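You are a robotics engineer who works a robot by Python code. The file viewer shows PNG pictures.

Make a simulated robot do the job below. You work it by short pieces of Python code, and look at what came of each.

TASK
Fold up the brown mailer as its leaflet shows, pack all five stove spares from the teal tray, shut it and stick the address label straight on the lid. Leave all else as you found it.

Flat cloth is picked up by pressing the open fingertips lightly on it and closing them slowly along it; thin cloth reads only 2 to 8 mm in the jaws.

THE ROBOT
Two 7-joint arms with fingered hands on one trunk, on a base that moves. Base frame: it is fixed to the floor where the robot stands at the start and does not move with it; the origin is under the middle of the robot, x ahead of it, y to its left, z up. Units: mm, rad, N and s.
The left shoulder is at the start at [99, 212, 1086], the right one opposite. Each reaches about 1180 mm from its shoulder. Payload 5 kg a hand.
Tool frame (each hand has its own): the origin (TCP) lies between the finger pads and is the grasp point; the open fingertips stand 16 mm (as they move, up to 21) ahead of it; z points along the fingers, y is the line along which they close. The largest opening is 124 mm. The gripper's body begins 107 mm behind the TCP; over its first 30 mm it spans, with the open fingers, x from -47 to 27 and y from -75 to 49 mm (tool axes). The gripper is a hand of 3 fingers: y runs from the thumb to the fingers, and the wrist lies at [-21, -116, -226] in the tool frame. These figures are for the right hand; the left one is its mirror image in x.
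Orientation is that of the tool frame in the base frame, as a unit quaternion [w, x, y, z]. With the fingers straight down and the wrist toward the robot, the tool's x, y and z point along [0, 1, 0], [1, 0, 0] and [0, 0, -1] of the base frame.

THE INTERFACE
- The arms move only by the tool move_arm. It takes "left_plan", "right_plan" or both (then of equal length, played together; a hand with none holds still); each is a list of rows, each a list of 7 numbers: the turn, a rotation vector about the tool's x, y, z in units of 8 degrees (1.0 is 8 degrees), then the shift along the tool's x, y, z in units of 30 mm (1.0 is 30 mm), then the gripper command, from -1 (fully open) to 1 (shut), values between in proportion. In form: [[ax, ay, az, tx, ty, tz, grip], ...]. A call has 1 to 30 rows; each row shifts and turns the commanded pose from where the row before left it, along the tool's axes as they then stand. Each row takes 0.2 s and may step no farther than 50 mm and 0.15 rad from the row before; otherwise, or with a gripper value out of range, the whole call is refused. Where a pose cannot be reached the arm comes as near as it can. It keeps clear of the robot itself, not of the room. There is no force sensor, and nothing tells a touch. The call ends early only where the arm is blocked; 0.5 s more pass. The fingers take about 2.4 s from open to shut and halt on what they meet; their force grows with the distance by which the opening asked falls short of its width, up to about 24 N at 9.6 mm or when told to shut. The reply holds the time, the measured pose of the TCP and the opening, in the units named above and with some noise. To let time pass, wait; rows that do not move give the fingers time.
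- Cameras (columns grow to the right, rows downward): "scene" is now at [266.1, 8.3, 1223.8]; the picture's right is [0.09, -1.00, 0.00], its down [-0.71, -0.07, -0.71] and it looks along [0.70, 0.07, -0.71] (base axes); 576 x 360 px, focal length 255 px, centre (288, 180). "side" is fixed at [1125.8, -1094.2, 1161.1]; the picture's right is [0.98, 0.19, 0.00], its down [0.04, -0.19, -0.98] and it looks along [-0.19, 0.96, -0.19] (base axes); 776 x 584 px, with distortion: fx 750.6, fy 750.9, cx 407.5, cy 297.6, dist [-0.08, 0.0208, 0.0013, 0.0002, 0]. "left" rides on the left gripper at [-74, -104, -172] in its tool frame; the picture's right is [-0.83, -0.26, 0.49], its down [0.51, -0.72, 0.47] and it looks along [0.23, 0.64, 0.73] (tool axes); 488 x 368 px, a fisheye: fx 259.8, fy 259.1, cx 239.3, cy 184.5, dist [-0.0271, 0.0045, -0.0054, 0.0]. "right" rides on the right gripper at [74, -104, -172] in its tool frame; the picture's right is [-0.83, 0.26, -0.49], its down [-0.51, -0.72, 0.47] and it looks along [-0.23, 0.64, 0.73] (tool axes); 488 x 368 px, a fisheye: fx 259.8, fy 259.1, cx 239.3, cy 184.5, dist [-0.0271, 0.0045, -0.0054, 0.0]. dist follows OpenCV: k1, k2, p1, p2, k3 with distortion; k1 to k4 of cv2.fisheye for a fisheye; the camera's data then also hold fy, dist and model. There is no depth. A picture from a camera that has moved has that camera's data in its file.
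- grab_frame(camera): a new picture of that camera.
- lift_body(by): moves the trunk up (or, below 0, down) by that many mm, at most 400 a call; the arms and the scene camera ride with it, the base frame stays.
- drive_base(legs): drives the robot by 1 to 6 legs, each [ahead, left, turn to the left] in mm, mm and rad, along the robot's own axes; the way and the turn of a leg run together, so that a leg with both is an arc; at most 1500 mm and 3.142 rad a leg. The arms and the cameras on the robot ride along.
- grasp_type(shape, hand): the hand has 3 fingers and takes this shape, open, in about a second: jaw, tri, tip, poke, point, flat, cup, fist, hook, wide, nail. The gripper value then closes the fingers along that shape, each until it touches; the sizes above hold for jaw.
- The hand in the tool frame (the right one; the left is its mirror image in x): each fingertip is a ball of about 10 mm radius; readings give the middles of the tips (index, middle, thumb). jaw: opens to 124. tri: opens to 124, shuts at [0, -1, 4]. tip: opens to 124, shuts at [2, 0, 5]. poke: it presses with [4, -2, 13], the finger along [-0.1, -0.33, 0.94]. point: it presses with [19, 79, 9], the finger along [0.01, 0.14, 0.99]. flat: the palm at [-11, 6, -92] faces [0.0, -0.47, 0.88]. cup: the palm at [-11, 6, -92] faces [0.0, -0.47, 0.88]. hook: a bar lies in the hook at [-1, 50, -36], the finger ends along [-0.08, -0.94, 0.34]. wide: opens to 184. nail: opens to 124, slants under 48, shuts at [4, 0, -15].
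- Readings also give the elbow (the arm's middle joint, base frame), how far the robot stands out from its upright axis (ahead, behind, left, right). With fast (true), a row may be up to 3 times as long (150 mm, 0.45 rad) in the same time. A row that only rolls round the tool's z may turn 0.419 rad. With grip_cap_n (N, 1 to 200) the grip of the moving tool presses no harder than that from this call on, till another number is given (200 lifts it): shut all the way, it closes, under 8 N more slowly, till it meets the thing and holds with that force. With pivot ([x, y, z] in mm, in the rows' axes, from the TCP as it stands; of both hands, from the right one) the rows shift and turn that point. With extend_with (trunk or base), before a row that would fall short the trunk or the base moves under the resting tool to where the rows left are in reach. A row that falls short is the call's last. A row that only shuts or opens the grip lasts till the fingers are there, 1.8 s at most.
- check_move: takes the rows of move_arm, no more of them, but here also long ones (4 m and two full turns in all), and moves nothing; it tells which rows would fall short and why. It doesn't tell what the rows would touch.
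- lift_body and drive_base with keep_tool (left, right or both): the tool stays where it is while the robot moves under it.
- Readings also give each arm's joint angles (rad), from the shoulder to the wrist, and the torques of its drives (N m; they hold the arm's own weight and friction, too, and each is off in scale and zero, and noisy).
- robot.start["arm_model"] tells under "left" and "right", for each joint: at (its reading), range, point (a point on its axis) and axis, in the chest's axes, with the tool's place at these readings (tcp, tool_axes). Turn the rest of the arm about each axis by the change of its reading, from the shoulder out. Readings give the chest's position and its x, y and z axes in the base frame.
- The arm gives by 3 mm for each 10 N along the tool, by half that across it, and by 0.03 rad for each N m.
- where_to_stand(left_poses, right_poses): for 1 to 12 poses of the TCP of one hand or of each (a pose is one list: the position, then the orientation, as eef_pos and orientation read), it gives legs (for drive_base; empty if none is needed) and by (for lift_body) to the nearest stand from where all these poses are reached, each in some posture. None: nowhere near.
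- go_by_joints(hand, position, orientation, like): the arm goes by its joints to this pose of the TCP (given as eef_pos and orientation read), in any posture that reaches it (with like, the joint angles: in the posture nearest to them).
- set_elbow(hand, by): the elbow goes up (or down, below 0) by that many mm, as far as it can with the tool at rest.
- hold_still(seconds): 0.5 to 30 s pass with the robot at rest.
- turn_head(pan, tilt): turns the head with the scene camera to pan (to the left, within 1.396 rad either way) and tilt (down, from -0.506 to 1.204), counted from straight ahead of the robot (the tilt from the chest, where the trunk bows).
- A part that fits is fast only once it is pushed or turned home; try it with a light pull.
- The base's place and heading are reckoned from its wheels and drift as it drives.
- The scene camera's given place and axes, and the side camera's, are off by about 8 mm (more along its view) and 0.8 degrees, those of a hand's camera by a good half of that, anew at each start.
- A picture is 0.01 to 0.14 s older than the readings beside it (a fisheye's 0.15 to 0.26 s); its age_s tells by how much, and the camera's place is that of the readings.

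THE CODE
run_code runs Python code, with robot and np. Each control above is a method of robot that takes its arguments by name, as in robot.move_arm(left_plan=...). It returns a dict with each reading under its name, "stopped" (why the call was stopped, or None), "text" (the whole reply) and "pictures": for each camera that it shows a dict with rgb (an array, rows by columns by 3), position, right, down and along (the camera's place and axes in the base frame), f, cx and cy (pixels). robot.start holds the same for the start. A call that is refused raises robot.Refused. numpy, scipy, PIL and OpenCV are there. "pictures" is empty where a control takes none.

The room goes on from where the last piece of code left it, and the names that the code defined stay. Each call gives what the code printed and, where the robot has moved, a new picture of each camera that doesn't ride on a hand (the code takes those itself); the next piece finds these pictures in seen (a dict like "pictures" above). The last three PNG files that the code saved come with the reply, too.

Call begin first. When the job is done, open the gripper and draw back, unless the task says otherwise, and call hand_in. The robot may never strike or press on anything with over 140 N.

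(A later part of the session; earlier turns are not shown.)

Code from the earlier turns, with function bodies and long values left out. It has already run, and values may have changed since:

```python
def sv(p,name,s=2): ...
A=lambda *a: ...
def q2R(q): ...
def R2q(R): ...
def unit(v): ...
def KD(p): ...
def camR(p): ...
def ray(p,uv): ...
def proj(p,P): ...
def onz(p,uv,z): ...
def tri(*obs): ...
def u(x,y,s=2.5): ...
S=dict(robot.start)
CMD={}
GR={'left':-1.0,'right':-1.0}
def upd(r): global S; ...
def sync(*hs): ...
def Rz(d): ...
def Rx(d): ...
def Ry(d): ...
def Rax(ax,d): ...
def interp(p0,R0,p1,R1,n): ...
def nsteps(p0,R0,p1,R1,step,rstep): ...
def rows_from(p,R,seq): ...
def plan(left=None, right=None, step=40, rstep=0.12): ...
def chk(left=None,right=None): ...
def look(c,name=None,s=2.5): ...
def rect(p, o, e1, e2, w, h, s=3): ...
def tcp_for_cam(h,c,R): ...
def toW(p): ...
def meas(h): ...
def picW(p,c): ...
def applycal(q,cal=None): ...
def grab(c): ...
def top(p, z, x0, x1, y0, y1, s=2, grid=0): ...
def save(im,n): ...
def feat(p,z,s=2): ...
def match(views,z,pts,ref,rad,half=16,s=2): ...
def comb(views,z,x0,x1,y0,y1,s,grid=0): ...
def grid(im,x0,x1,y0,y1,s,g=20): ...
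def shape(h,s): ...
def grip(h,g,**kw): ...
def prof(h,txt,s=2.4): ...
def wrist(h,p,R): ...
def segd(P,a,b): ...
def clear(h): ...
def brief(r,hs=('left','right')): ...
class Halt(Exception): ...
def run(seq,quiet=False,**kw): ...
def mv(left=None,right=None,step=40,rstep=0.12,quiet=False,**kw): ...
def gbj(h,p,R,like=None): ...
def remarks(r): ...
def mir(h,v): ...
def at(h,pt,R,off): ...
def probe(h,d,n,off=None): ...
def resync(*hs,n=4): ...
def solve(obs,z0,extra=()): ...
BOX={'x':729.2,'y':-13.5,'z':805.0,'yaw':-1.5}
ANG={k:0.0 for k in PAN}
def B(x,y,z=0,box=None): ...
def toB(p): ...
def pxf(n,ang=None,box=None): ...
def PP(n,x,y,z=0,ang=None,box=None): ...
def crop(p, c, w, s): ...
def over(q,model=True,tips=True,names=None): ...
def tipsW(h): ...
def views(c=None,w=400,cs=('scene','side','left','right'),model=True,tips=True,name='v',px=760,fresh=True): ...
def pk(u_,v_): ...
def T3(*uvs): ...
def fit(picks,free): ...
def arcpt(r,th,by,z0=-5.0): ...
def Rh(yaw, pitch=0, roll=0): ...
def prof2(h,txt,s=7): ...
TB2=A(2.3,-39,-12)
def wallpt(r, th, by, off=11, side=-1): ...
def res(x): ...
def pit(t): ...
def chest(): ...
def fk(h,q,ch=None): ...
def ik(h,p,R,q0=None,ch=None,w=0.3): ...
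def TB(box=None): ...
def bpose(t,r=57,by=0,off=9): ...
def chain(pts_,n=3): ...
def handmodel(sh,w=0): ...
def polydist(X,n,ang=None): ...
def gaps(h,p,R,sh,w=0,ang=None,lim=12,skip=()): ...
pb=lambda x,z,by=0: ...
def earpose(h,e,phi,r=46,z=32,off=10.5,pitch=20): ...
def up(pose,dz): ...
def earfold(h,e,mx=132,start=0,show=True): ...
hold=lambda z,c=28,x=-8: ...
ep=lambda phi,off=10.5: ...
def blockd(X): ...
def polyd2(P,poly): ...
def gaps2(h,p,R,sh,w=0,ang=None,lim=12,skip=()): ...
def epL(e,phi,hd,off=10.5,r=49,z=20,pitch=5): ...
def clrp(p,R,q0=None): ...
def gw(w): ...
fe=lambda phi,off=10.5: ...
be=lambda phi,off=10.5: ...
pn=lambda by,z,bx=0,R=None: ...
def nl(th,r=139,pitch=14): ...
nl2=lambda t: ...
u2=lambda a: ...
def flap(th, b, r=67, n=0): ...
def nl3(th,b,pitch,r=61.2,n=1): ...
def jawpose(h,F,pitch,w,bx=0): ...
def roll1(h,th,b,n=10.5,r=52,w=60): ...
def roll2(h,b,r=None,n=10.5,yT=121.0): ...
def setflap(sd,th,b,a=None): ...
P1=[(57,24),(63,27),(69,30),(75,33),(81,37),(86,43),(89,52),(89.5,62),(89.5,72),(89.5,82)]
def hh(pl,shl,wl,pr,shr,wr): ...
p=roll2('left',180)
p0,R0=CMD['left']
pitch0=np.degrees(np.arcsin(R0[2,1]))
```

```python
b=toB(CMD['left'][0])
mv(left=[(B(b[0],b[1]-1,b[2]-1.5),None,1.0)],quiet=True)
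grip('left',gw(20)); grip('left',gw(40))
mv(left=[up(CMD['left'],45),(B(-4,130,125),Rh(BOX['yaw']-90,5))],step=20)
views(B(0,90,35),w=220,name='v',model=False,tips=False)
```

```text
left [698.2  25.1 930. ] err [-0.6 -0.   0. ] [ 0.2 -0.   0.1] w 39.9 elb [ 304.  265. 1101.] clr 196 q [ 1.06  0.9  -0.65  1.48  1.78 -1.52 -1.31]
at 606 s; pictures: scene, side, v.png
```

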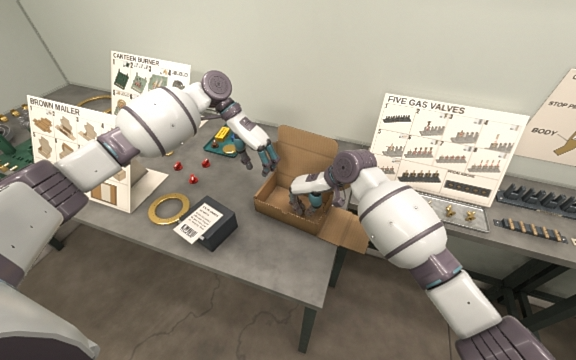

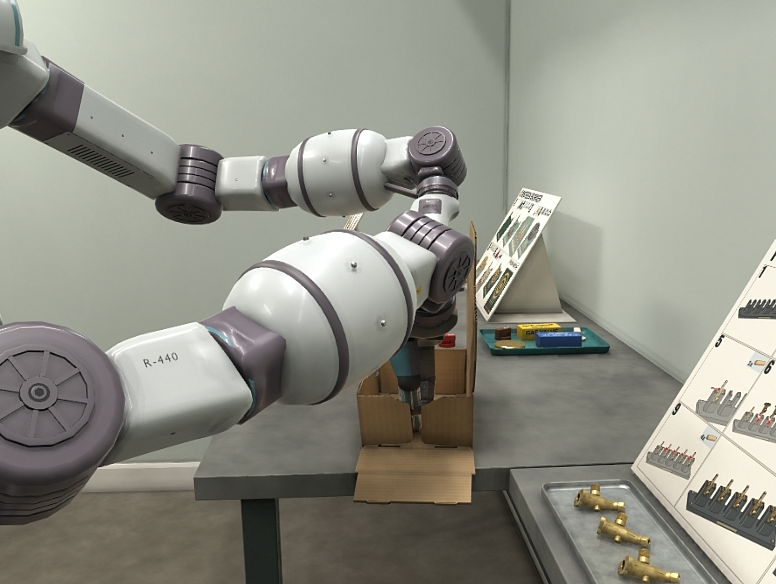

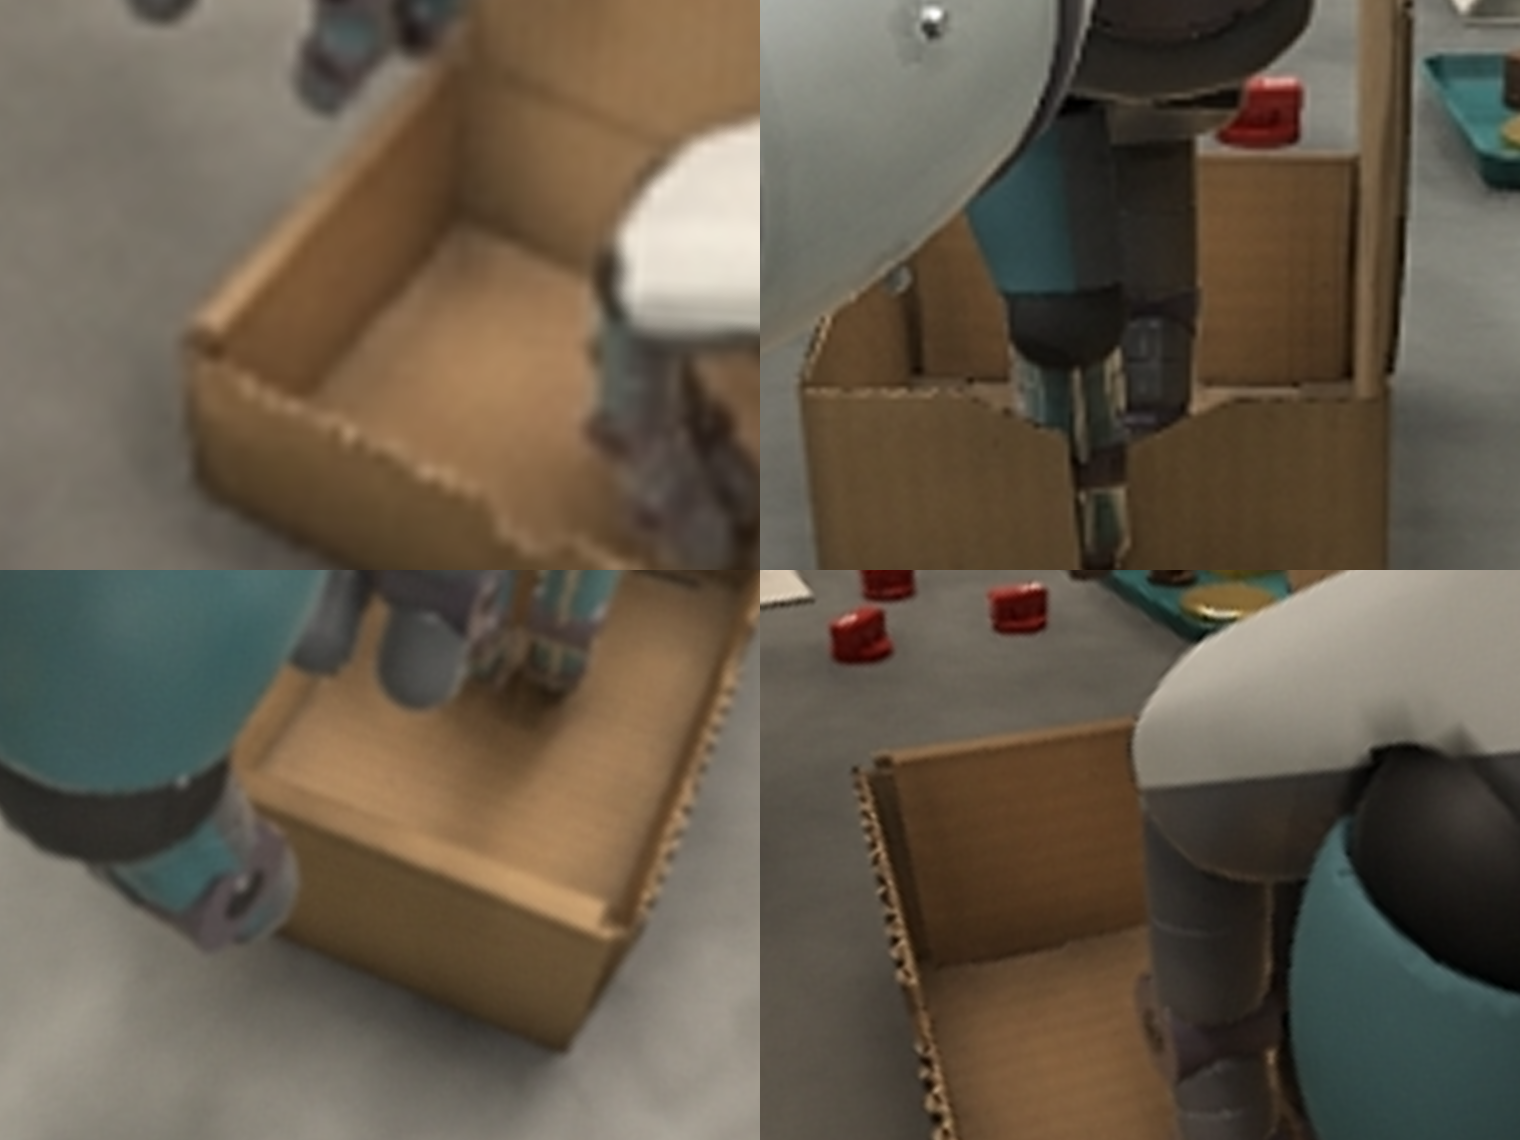

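```python
ANG.update(front=87,back=90,lid=0)
mv(right=[up(CMD['right'],15),up(CMD['right'],125)],step=25,quiet=True)
RN=Rh(BOX['yaw']+90,25)
mv(right=[(B(0,-300,130),RN)],step=35)
shape('right','nail'); grip('right',0.12,grip_cap_n=200)
RL=Rh(BOX['yaw']-90)
pc=B(-6,38,0)
print(gaps2('left',A(pc[0],pc[1],818),RL,'jaw',6,lim=20,skip=('base',)))
mv(left=[(A(pc[0],pc[1],925),RL,gw(6))],step=25,quiet=True)
grip('left',gw(6))
mv(left=[(A(pc[0],pc[1],828),RL)],step=20,quiet=True)
mv(left=[(A(pc[0],pc[1],811),RL)],step=4)
def tb(th,b,pitch,r=55,n=11.5):
    y,z=flap(th,b,r,n); R=Rh(BOX['yaw']+90,pitch)
    return (at('right',B(0,-y,z),R,TB2),R)
PT1=[(0,0,25),(4,4,25),(9,8,25),(15,11,25),(22,13,25),(30,15,26),(38,16,27),(46,18,28),(54,20,30),(62,22,32),(70,25,34),(78,29,37),(84,34,40),(88,42,44),(89,50,47),(89,58,50)]
for a in [(0,0,25,90,17),(0,0,25,55,17)]+PT1:
    p=tb(*a); print(a,toB(p[0]).round(0),gaps2('right',*p,'nail',ang=setflap('R',a[0],a[1],dict(ANG)),lim=8),hh(meas('left'),'jaw',6,p,'nail',0))
views(B(0,-120,30),w=380,name='v')
```

```text
right [ 665.5 -402.9  936.1] err [-0.7  0.8  1.1] [-0.  -0.2  0. ] w 5.5 elb [ 282. -784.  971.] clr 310 q [ 0.79  0.6  -0.43  1.76  1.64 -1.27 -0.99]
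{'index/table': 2, 'middle/table': 2, 'thumb/feL': 12, 'thumb/beL': 17, 'thumb/outL': 8, 'thumb/ridL': 3, 'thumb/inL': 3, 'thumb/table': 3}
left [690.8 -67.6 819.6] err [ 1.8 -1.2  8.6] [ 0.3 -0.1  0.3] w 4.4 elb [ 316.  220. 1053.] clr 253 q [ 1.    0.78 -0.78  1.51  1.58 -1.36 -1.23]
(0, 0, 25, 90, 17) [   2. -234.  -12.] {'index/inR': 3, 'middle/inR': 5} 166
(0, 0, 25, 55, 17) [   2. -199.  -12.] {'index/outR': 3, 'index/ridR': 6, 'index/table': 5, 'middle/inR': 4, 'thumb/inR': 7} 132
(0, 0, 25) [   2. -199.   -7.] {'thumb/inR': 1} 131
(4, 4, 25) [   2. -199.    6.] {'thumb/inR': 1} 131
(9, 8, 25) [   2. -199.   22.] {'thumb/inR': 1} 131
(15, 11, 25) [   2. -195.   38.] {'thumb/inR': 1} 130
(22, 13, 25) [   2. -189.   56.] {'thumb/inR': 1} 126
(30, 15, 26) [   2. -180.   74.] {'thumb/inR': 1} 117
(38, 16, 27) [   2. -169.   91.] {'thumb/inR': 1} 107
(46, 18, 28) [   2. -155.  106.] {'middle/inR': 7, 'thumb/inR': 1} 96
(54, 20, 30) [   2. -138.  119.] {'middle/inR': 8, 'thumb/inR': 1} 87
(62, 22, 32) [   2. -121.  130.] {'thumb/inR': 1} 77
(70, 25, 34) [   2. -101.  137.] {'thumb/inR': 0} 64
(78, 29, 37) [  2. -79. 142.] {'thumb/inR': 0} 51
(84, 34, 40) [  2. -62. 143.] {'thumb/inR': 0} 42
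(88, 42, 44) [  2. -46. 142.] {'thumb/inR': 0} 34
(89, 50, 47) [  2. -38. 138.] {'thumb/inR': 0} 30
(89, 58, 50) [  2. -33. 135.] {'thumb/inR': 0} 26
at 618 s; pictures: scene, side, v.png
```

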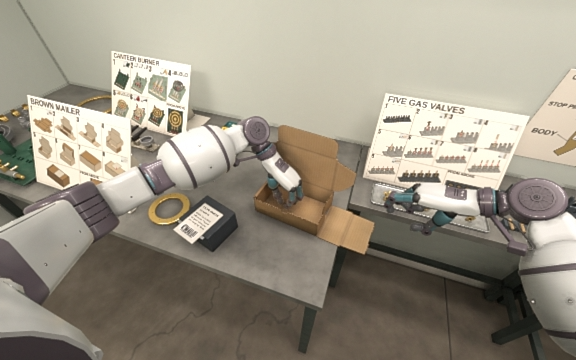

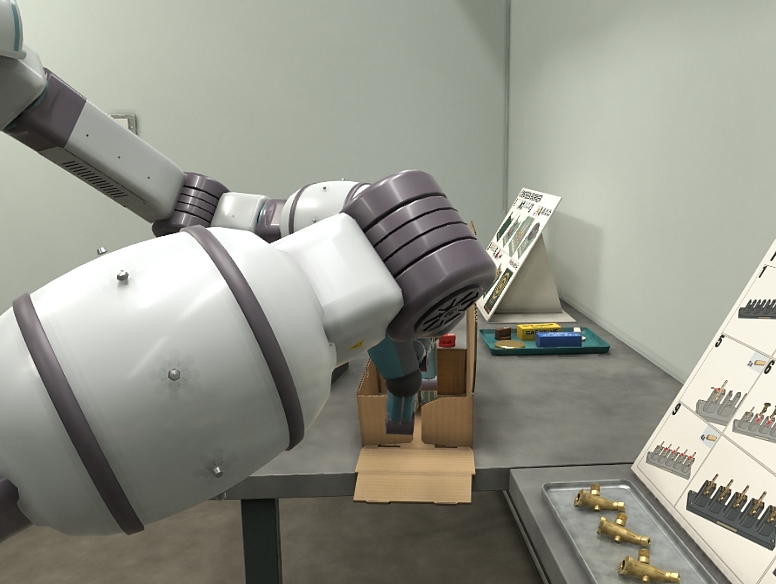

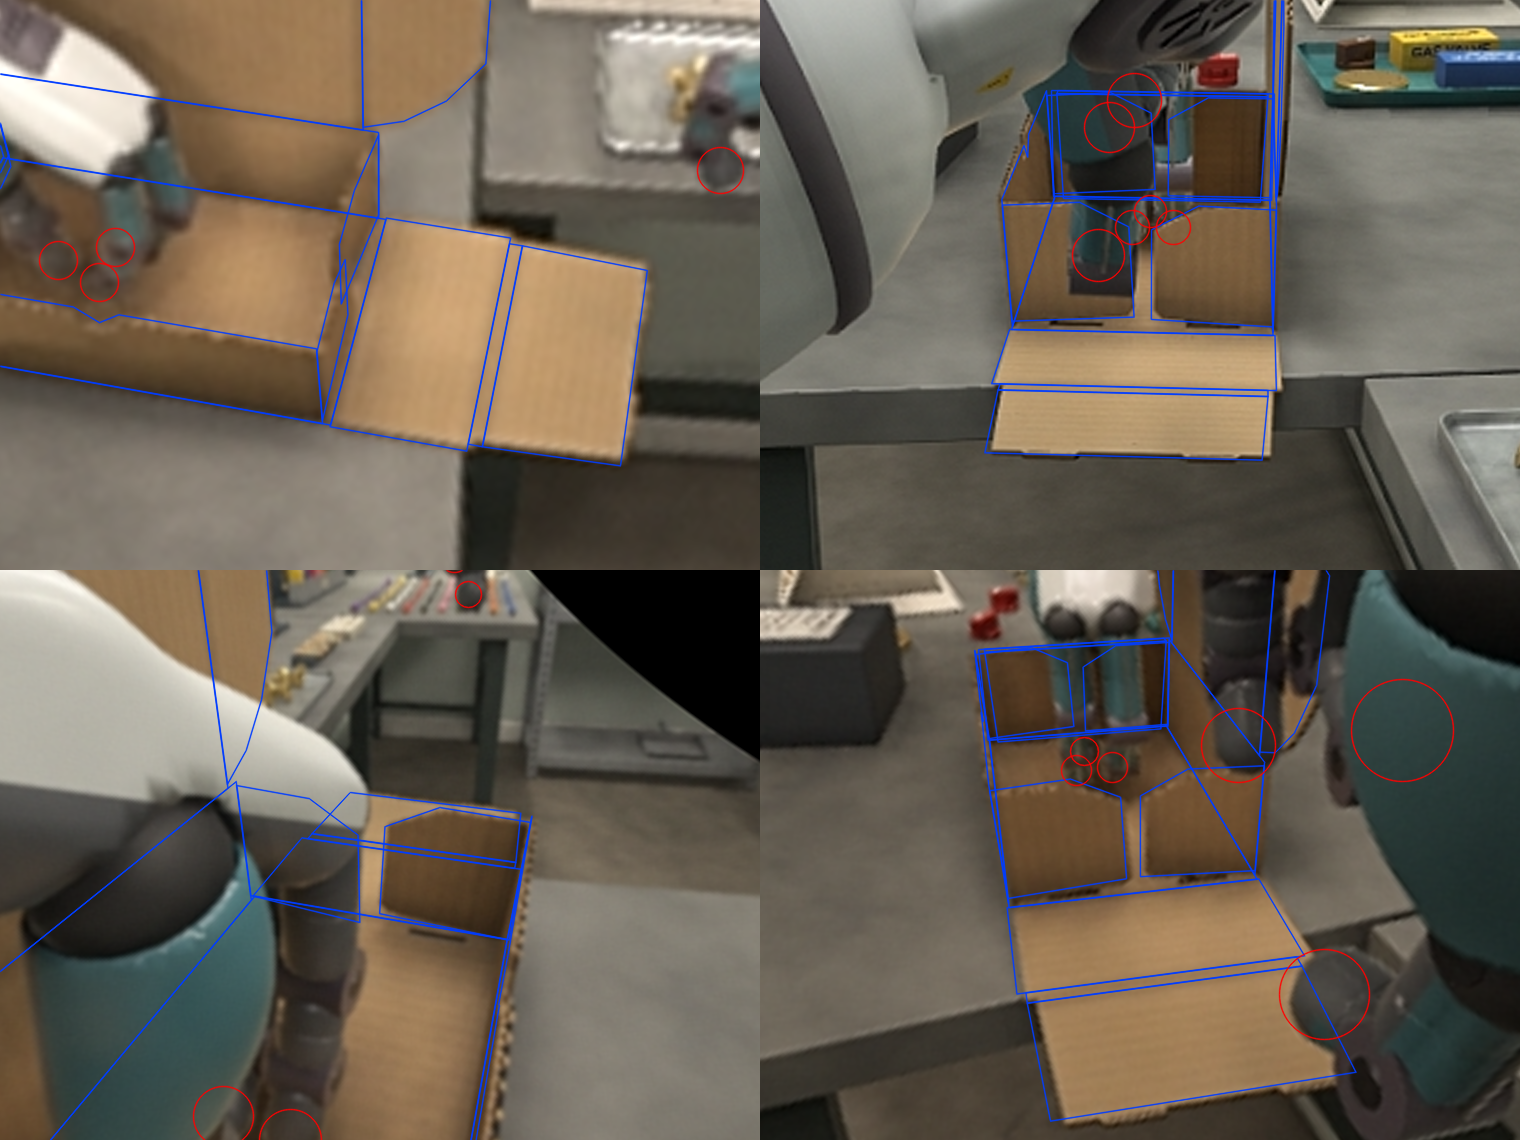

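```python
mv(right=[tb(0,0,32,100,-20),tb(0,0,32,95,17)],step=25)
mv(right=[tb(0,0,32,55,17)],step=10,quiet=True)
PT1=[(0,0,32),(4,4,31),(9,8,30),(15,11,28),(22,13,27),(30,15,26),(38,16,27),(46,18,28),(54,20,30),(62,22,32),(70,25,34),(78,29,37),(84,34,40),(88,42,44),(89,50,47),(89,58,50)]
mv(right=[tb(*a) for a in PT1[:8]],step=10)
setflap('R',46,18)
views(B(0,-150,50),w=320,name='v')
```

```text
right [ 672.7 -344.3  799.7] err [-0.9 -0.6  2.2] [-0.2 -0.3 -0. ] w 54.9 elb [ 259. -709.  916.] clr 266 q [ 0.69  0.44 -0.45  1.51  1.66 -1.18 -1.3 ]
right [ 679.4 -259.   911.2] err [-1.4  0.1  0.4] [-0.2 -0.2 -0.2] w 54.6 elb [ 316. -686.  938.] clr 284 q [ 0.83  0.39 -0.55  1.68  1.48 -1.17 -0.93]
at 625 s; pictures: scene, side, v.png
```

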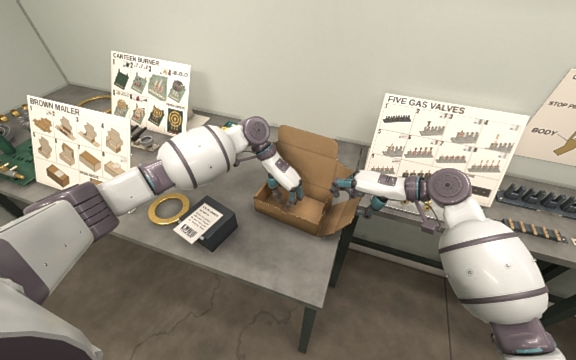

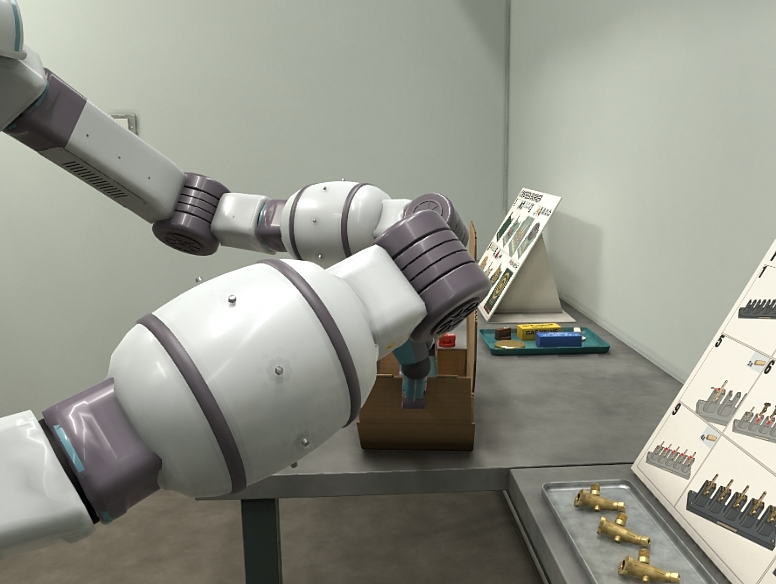

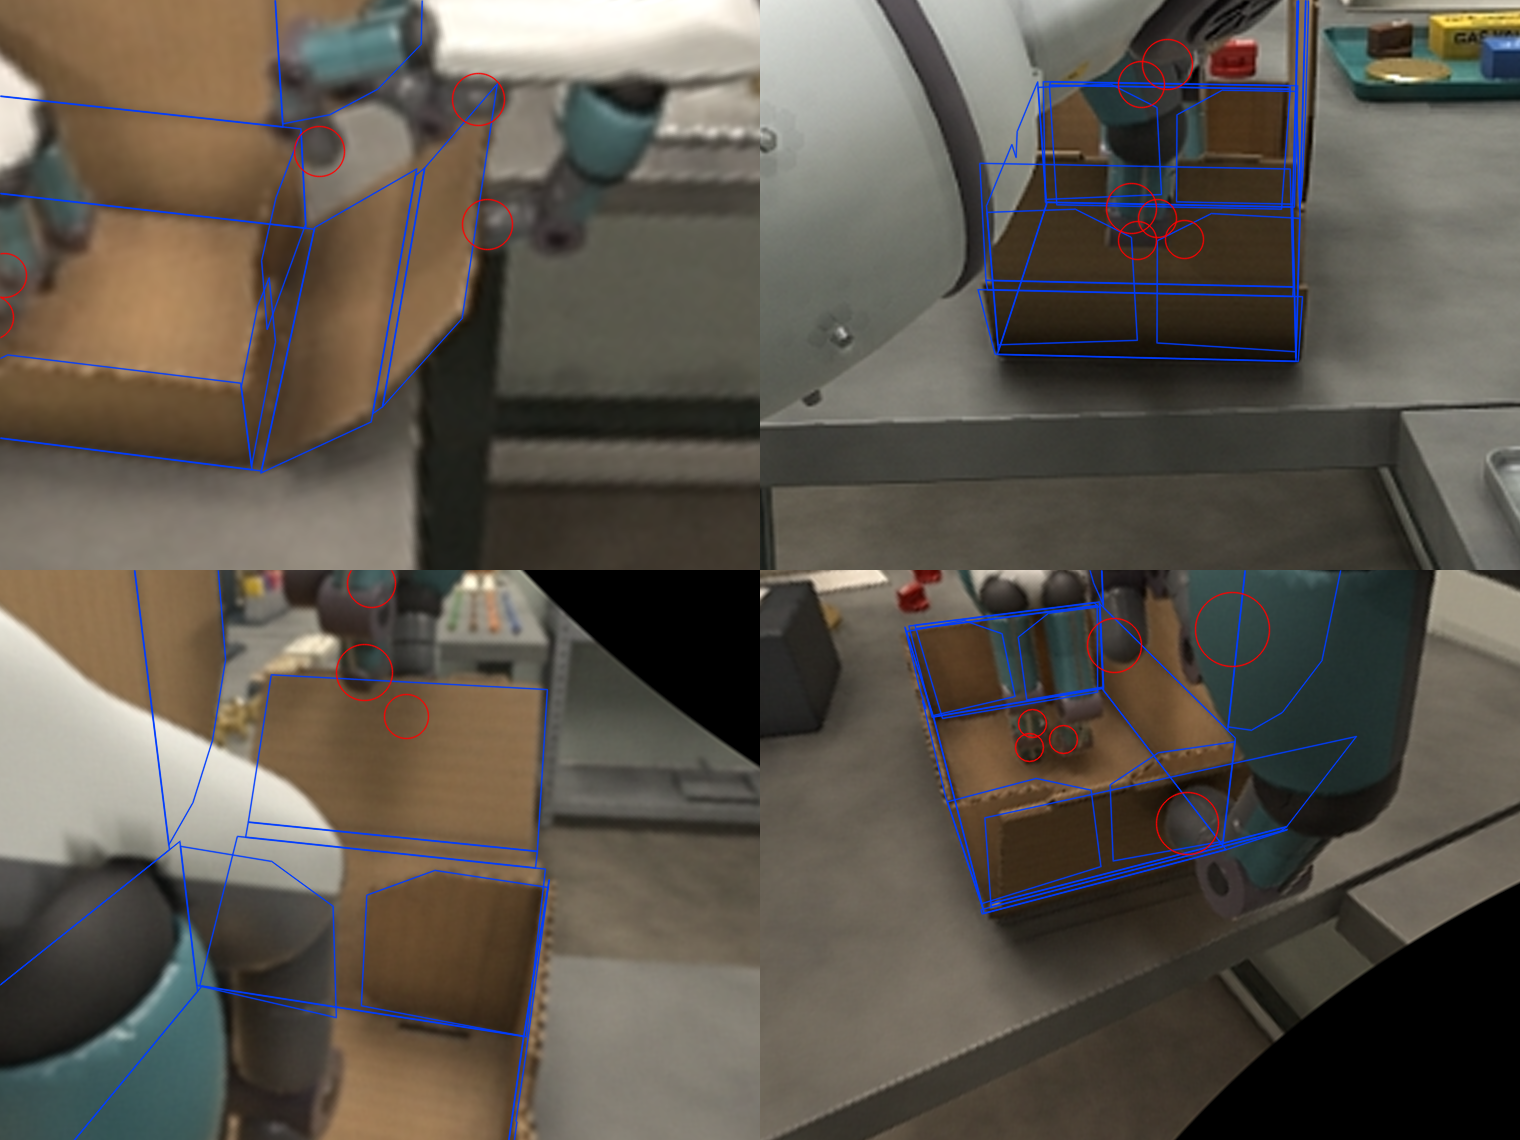

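```python
mv(right=[tb(*a) for a in PT1[8:]],step=10)
setflap('R',89,58)
views(B(0,-90,60),w=280,name='v0')
mv(right=[tb(*a) for a in [(88,44,44),(82,36,40),(74,30,35),(66,26,30),(58,23,26),(50,20,24)]]+[tb(50,20,24,r=80,n=28)],step=12)
setflap('R',58,25)
views(B(0,-120,70),w=300,name='v')
```

```text
right [ 689.6 -137.7  940.3] err [-1.7 -0.   0.4] [-0.1 -0.2 -0.3] w 54.7 elb [ 312. -597.  909.] clr 302 q [ 0.79  0.2  -0.53  1.55  1.72 -0.99 -1.2 ]
right [ 679.7 -273.1  933.4] err [0.2 0.7 0.7] [ 0.  -0.2  0. ] w 54.7 elb [ 338. -716.  968.] clr 292 q [ 0.91  0.47 -0.63  1.73  1.49 -1.15 -0.84]
at 633 s; pictures: scene, side, v0.png, v.png
```

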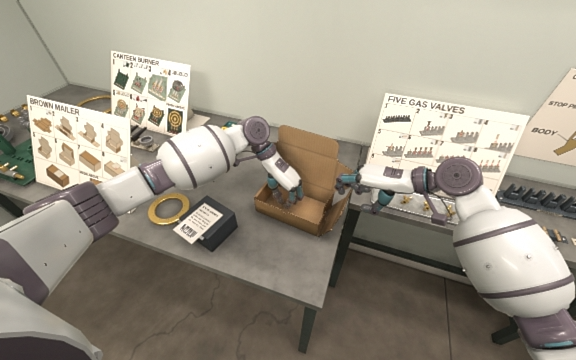

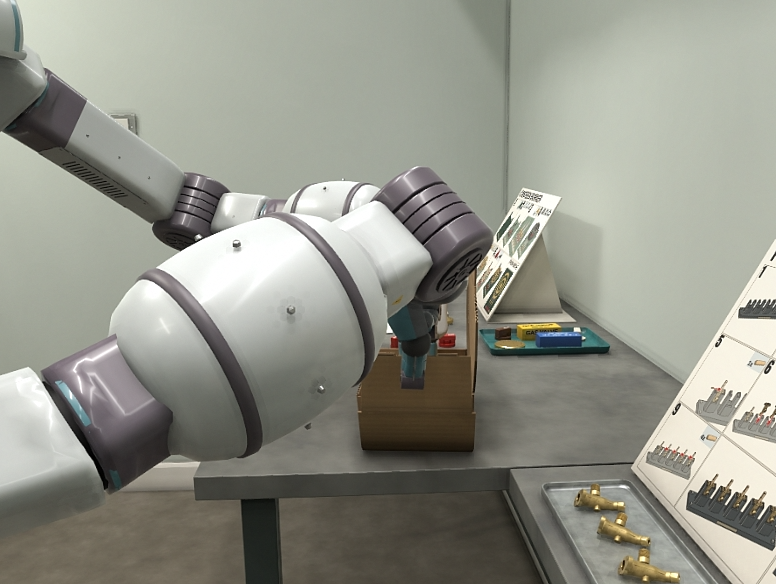

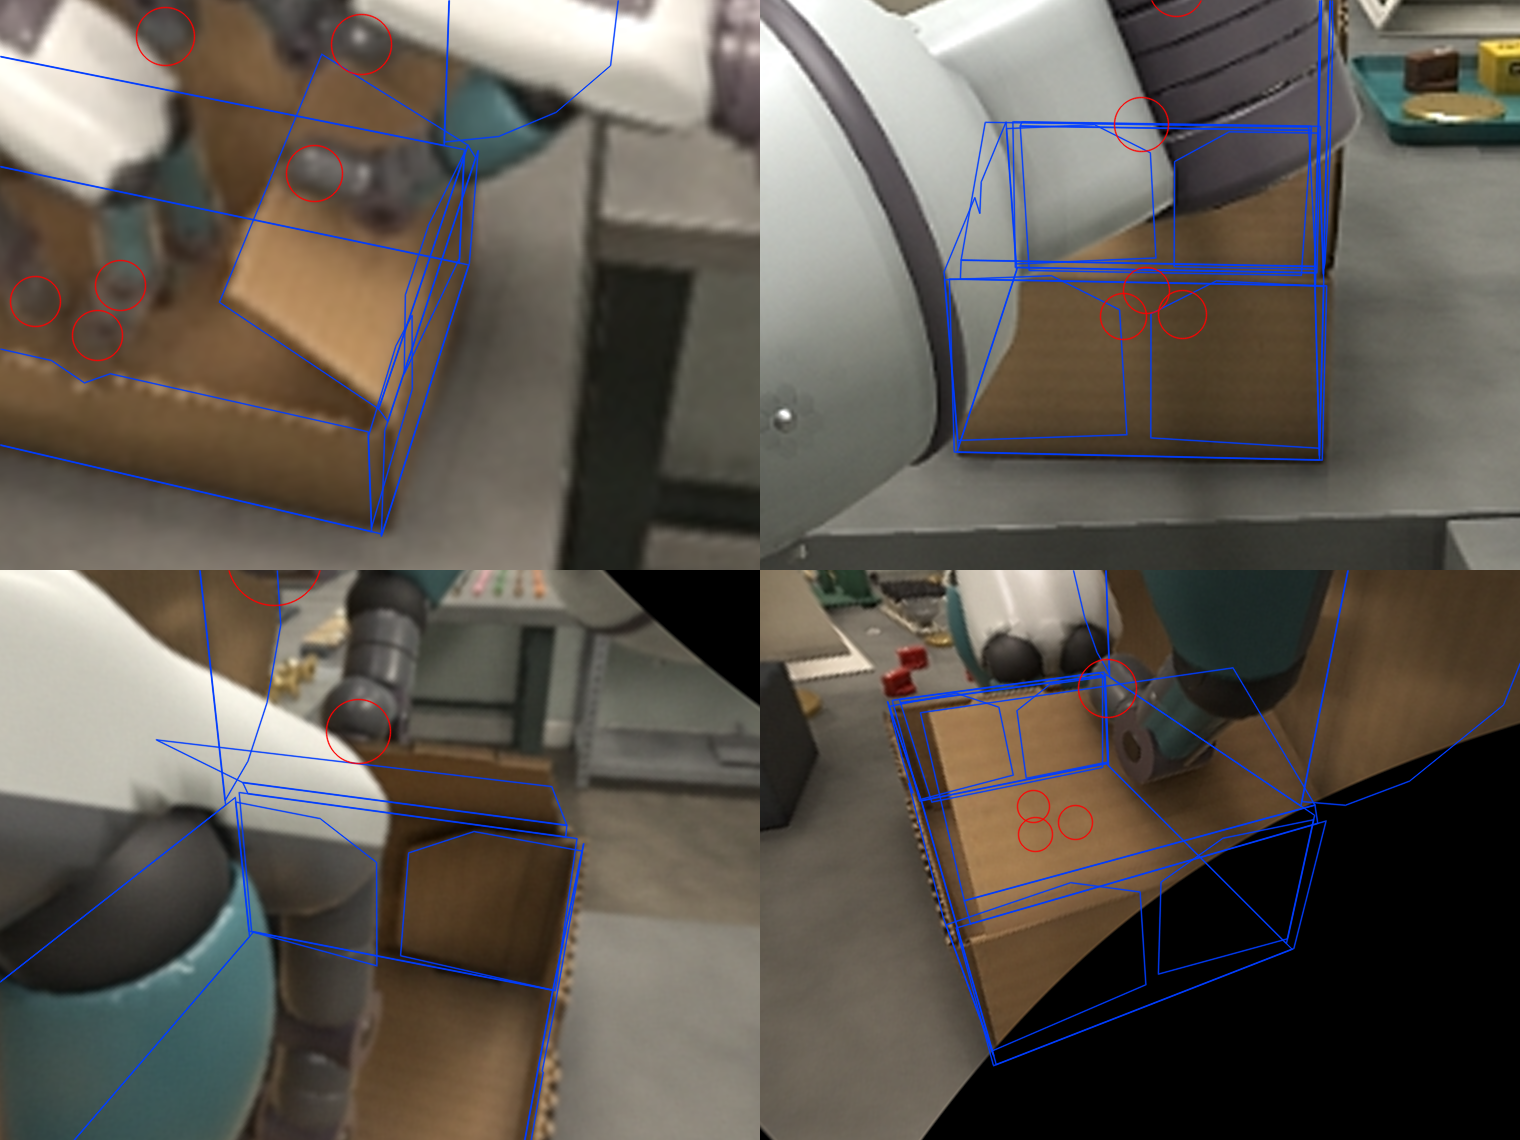

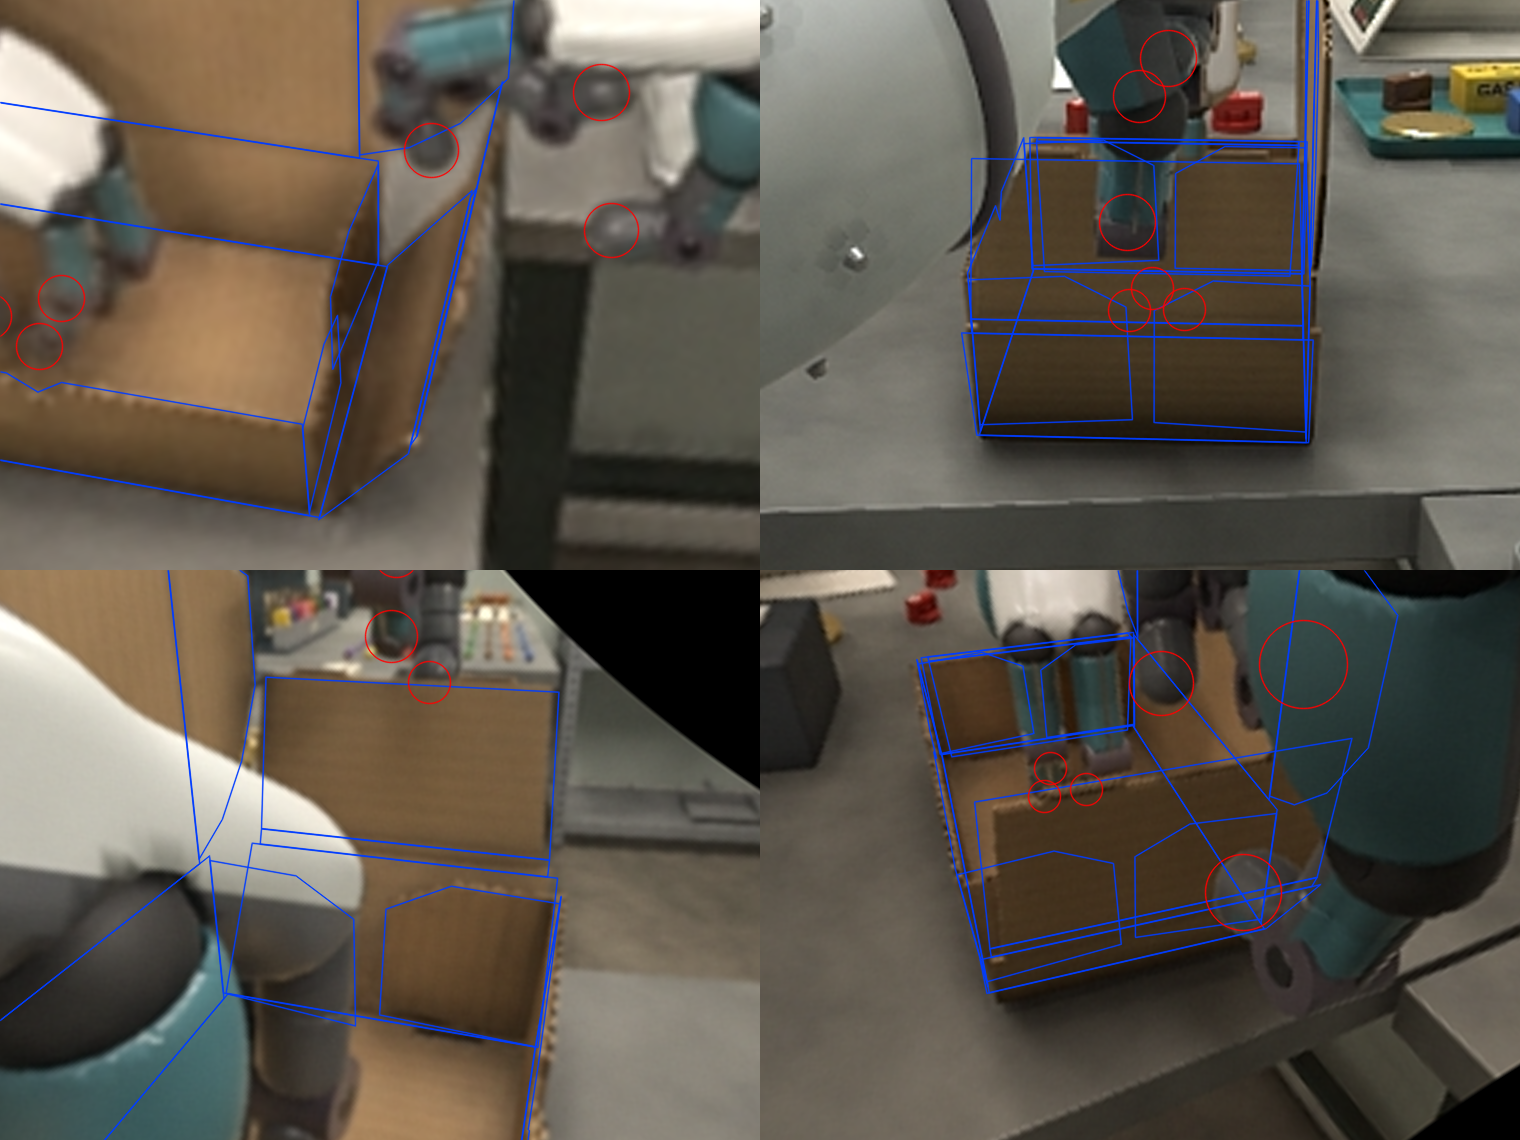

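```python
BOX['y']-=2; BOX['x']+=1
mv(right=[(CMD['right'][0]+A(0,-15,40),Rh(BOX['yaw']+90,20))],step=20,quiet=True)
shape('right','jaw'); grip('right',gw(36))
st=jawpose('right',flap(58,25,58,30),22,36)
mv(right=[up(st,42),st[:2]],step=15,quiet=True)
seq=[]
for (th,b),r_,w_ in zip(P1,[58,57,56,55,54,53,52,52,52,52],[36,36,40,44,48,52,56,60,60,60]):
    seq.append(roll1('right',th,b,r=r_,w=w_))
mv(right=seq,step=20)
setflap('R',89.5,82)
views(B(0,-90,60),w=280,name='v0')
```

```text
right [ 682.1 -198.   879.9] err [-0.9 -0.4  1.3] [ 0.2 -0.  -0.3] w 60.7 elb [ 323. -657.  928.] clr 281 q [ 0.84  0.34 -0.64  1.6   1.53 -1.03 -1.02]
at 642 s; pictures: scene, side, v0.png
```

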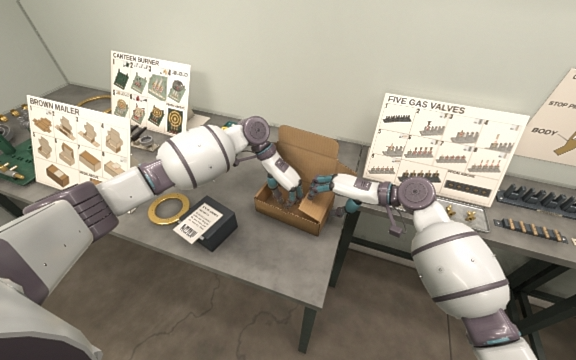

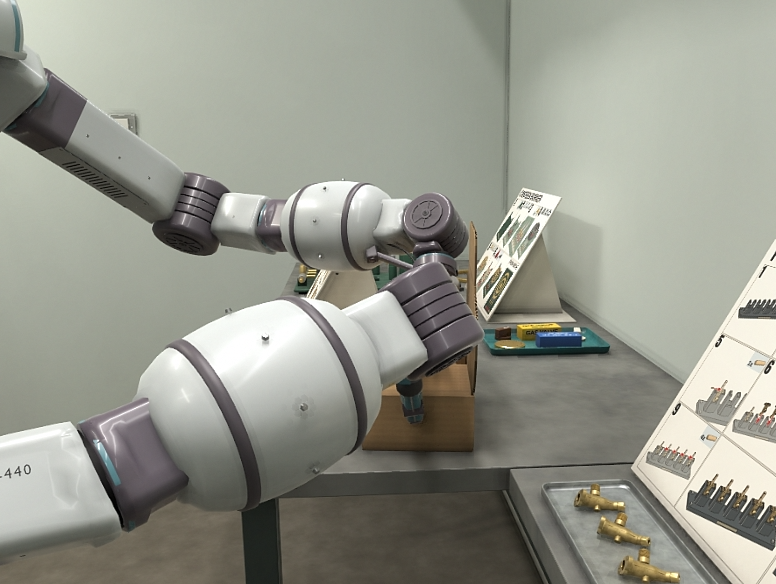

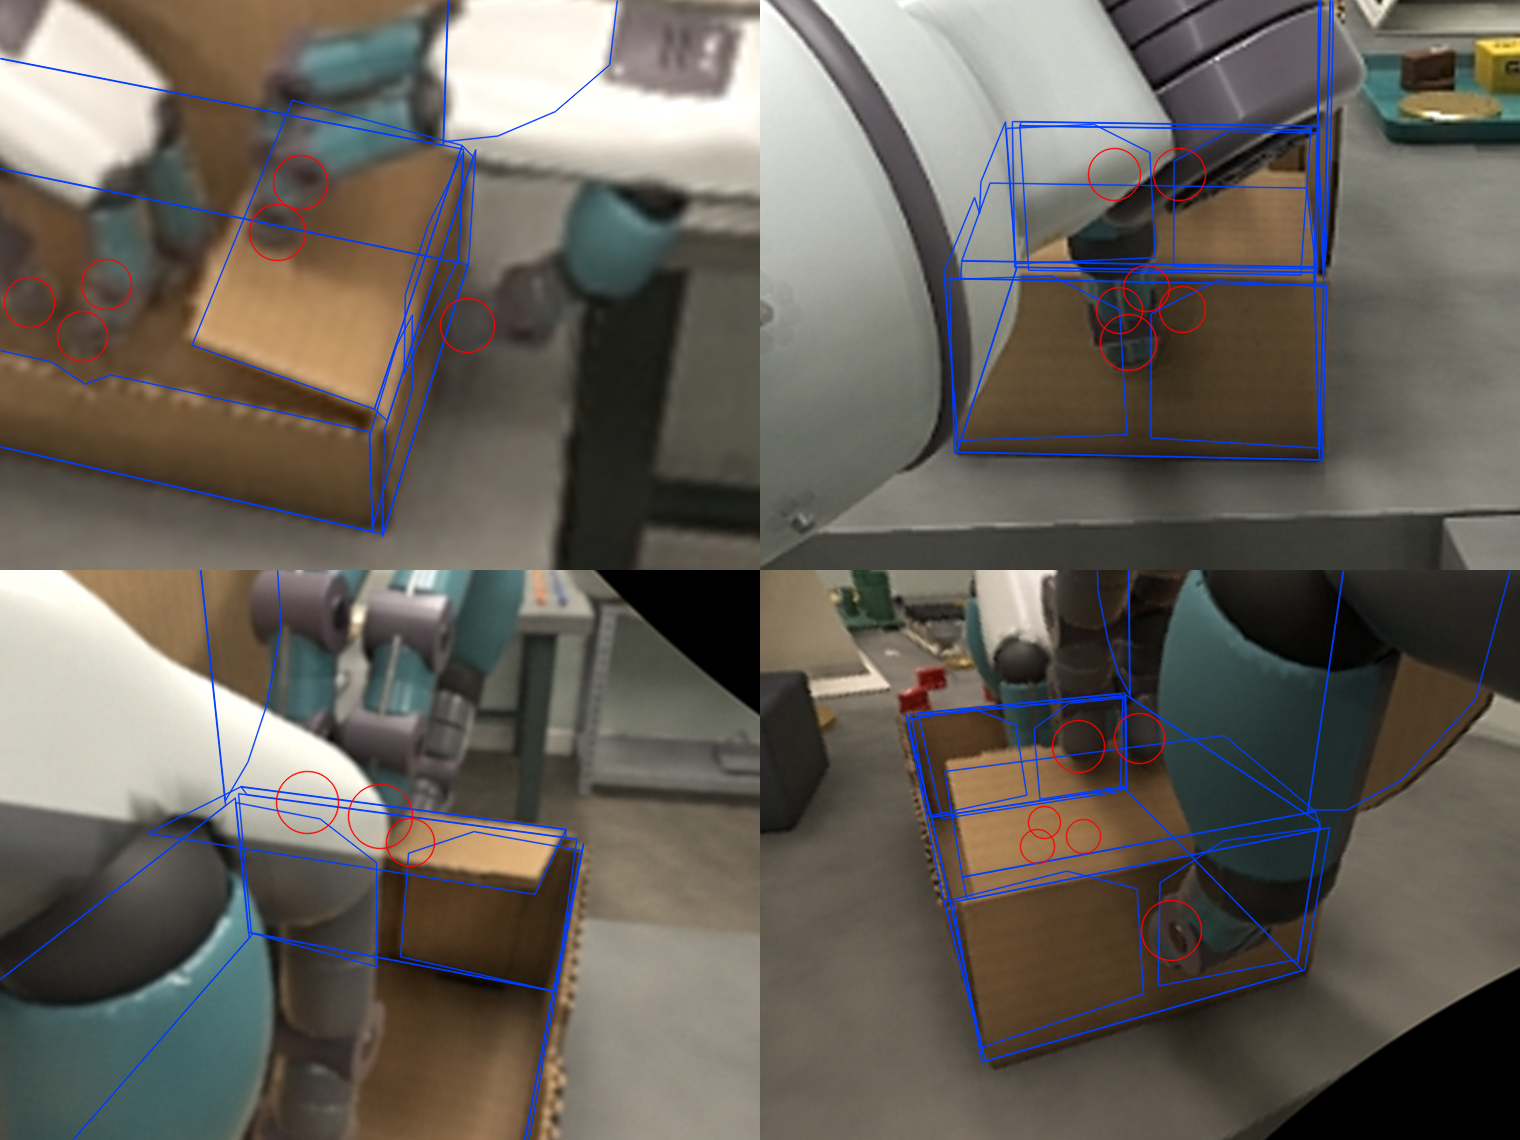

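```python
mv(right=[roll2('right',90)[:2]],step=20,quiet=True)
for b in (102,112,122,131,140,148,156):
    mv(right=[roll2('right',b)],step=20,quiet=True); print(b,S['right_gripper_width'],round((1-GR['right'])*62,1),S['right_fingertips'],S['right_joint torques'])
print(toB(CMD['right'][0]),np.degrees(np.arcsin(CMD['right'][1][2,1])))
setflap('R',89.5,156)
views(B(0,-90,35),w=220,name='v0')
for by,z,pt,w in [(99,33,-1,22),(101.5,34,1,14),(103.5,35,3,0),(104.5,36,5,0),(105,36.5,7,0)]:
    mv(right=[(B(-2,-by,z),Rh(BOX['yaw']+90,pt),gw(w))],quiet=True)
    print(by,S['right_gripper_width'],(meas('right')[0]-CMD['right'][0]).round(1),S['right_fingertips'],S['right_joint torques'])
setflap('R',90,180)
views(B(0,-90,35),w=220,name='v',model=False,tips=False)
```

```text
102 55.6 57.0 [[7.2, 35.9, 4.0], [-14.8, 38.0, 5.0], [0.2, -36.1, 2.4]] [33.58, 1.01, 11.66, 12.5, 1.11, 1.19, 0.69]
112 53.6 53.2 [[8.8, 35.5, 4.8], [-15.3, 36.8, 5.4], [0.8, -37.1, 3.8]] [33.99, 0.34, 11.9, 11.63, 0.9, 1.26, 0.65]
122 47.7 48.6 [[8.3, 34.4, 5.2], [-15.5, 35.7, 4.5], [0.5, -32.9, 4.4]] [35.08, 0.65, 11.98, 11.07, 0.93, 1.07, 0.62]
131 46.2 44.0 [[9.1, 30.7, 5.1], [-14.5, 34.2, 3.5], [-0.2, -30.1, 3.1]] [36.45, -0.28, 12.2, 10.65, 0.57, 1.36, 0.61]
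140 42.8 38.7 [[9.5, 29.9, 4.1], [-14.3, 33.2, 4.0], [-0.1, -27.5, 3.3]] [35.94, -0.03, 12.23, 10.25, 0.5, 0.93, 0.64]
148 35.4 33.6 [[8.2, 26.6, 5.2], [-14.7, 30.7, 5.0], [0.1, -25.8, 3.5]] [35.94, -0.88, 12.05, 10.13, 0.55, 0.87, 0.64]
156 31.4 28.1 [[8.8, 23.1, 4.5], [-14.6, 25.9, 4.4], [-0.1, -20.9, 3.4]] [37.28, -1.88, 12.91, 10.6, 0.82, 1.54, 0.62]
[ -2.    -96.472  33.013] 0.4974583845377039
99 24.9 [0.8 0.2 0.8] [[8.8, 19.4, 4.0], [-14.6, 21.9, 4.1], [-0.5, -18.3, 3.6]] [38.31, -3.04, 13.48, 11.28, 0.99, 1.46, 0.67]
101.5 20.4 [0.  1.5 0.2] [[8.7, 19.2, 4.7], [-15.4, 19.7, 5.2], [0.3, -16.8, 3.0]] [38.06, -1.7, 14.05, 11.54, 0.86, 1.55, 0.6]
103.5 17.9 [-0.   0.1 -1.2] [[6.9, 16.6, 4.0], [-15.7, 16.5, 3.5], [0.5, -13.5, 2.5]] [39.99, -2.77, 15.08, 13.07, 1.02, 2.08, 0.7]
104.5 12.4 [-0.2 -1.  -0.7] [[8.9, 13.7, 3.7], [-16.2, 14.4, 3.5], [-0.2, -10.8, 2.1]] [39.71, -4.19, 14.81, 14.4, 1.88, 2.37, 0.69]
105 11.1 [-0.4 -1.6 -0.7] [[8.2, 12.9, 4.1], [-14.9, 13.5, 3.2], [-0.2, -10.8, 2.1]] [40.08, -3.57, 14.68, 13.78, 1.95, 2.13, 0.82]
at 652 s; pictures: scene, side, v0.png, v.png
```

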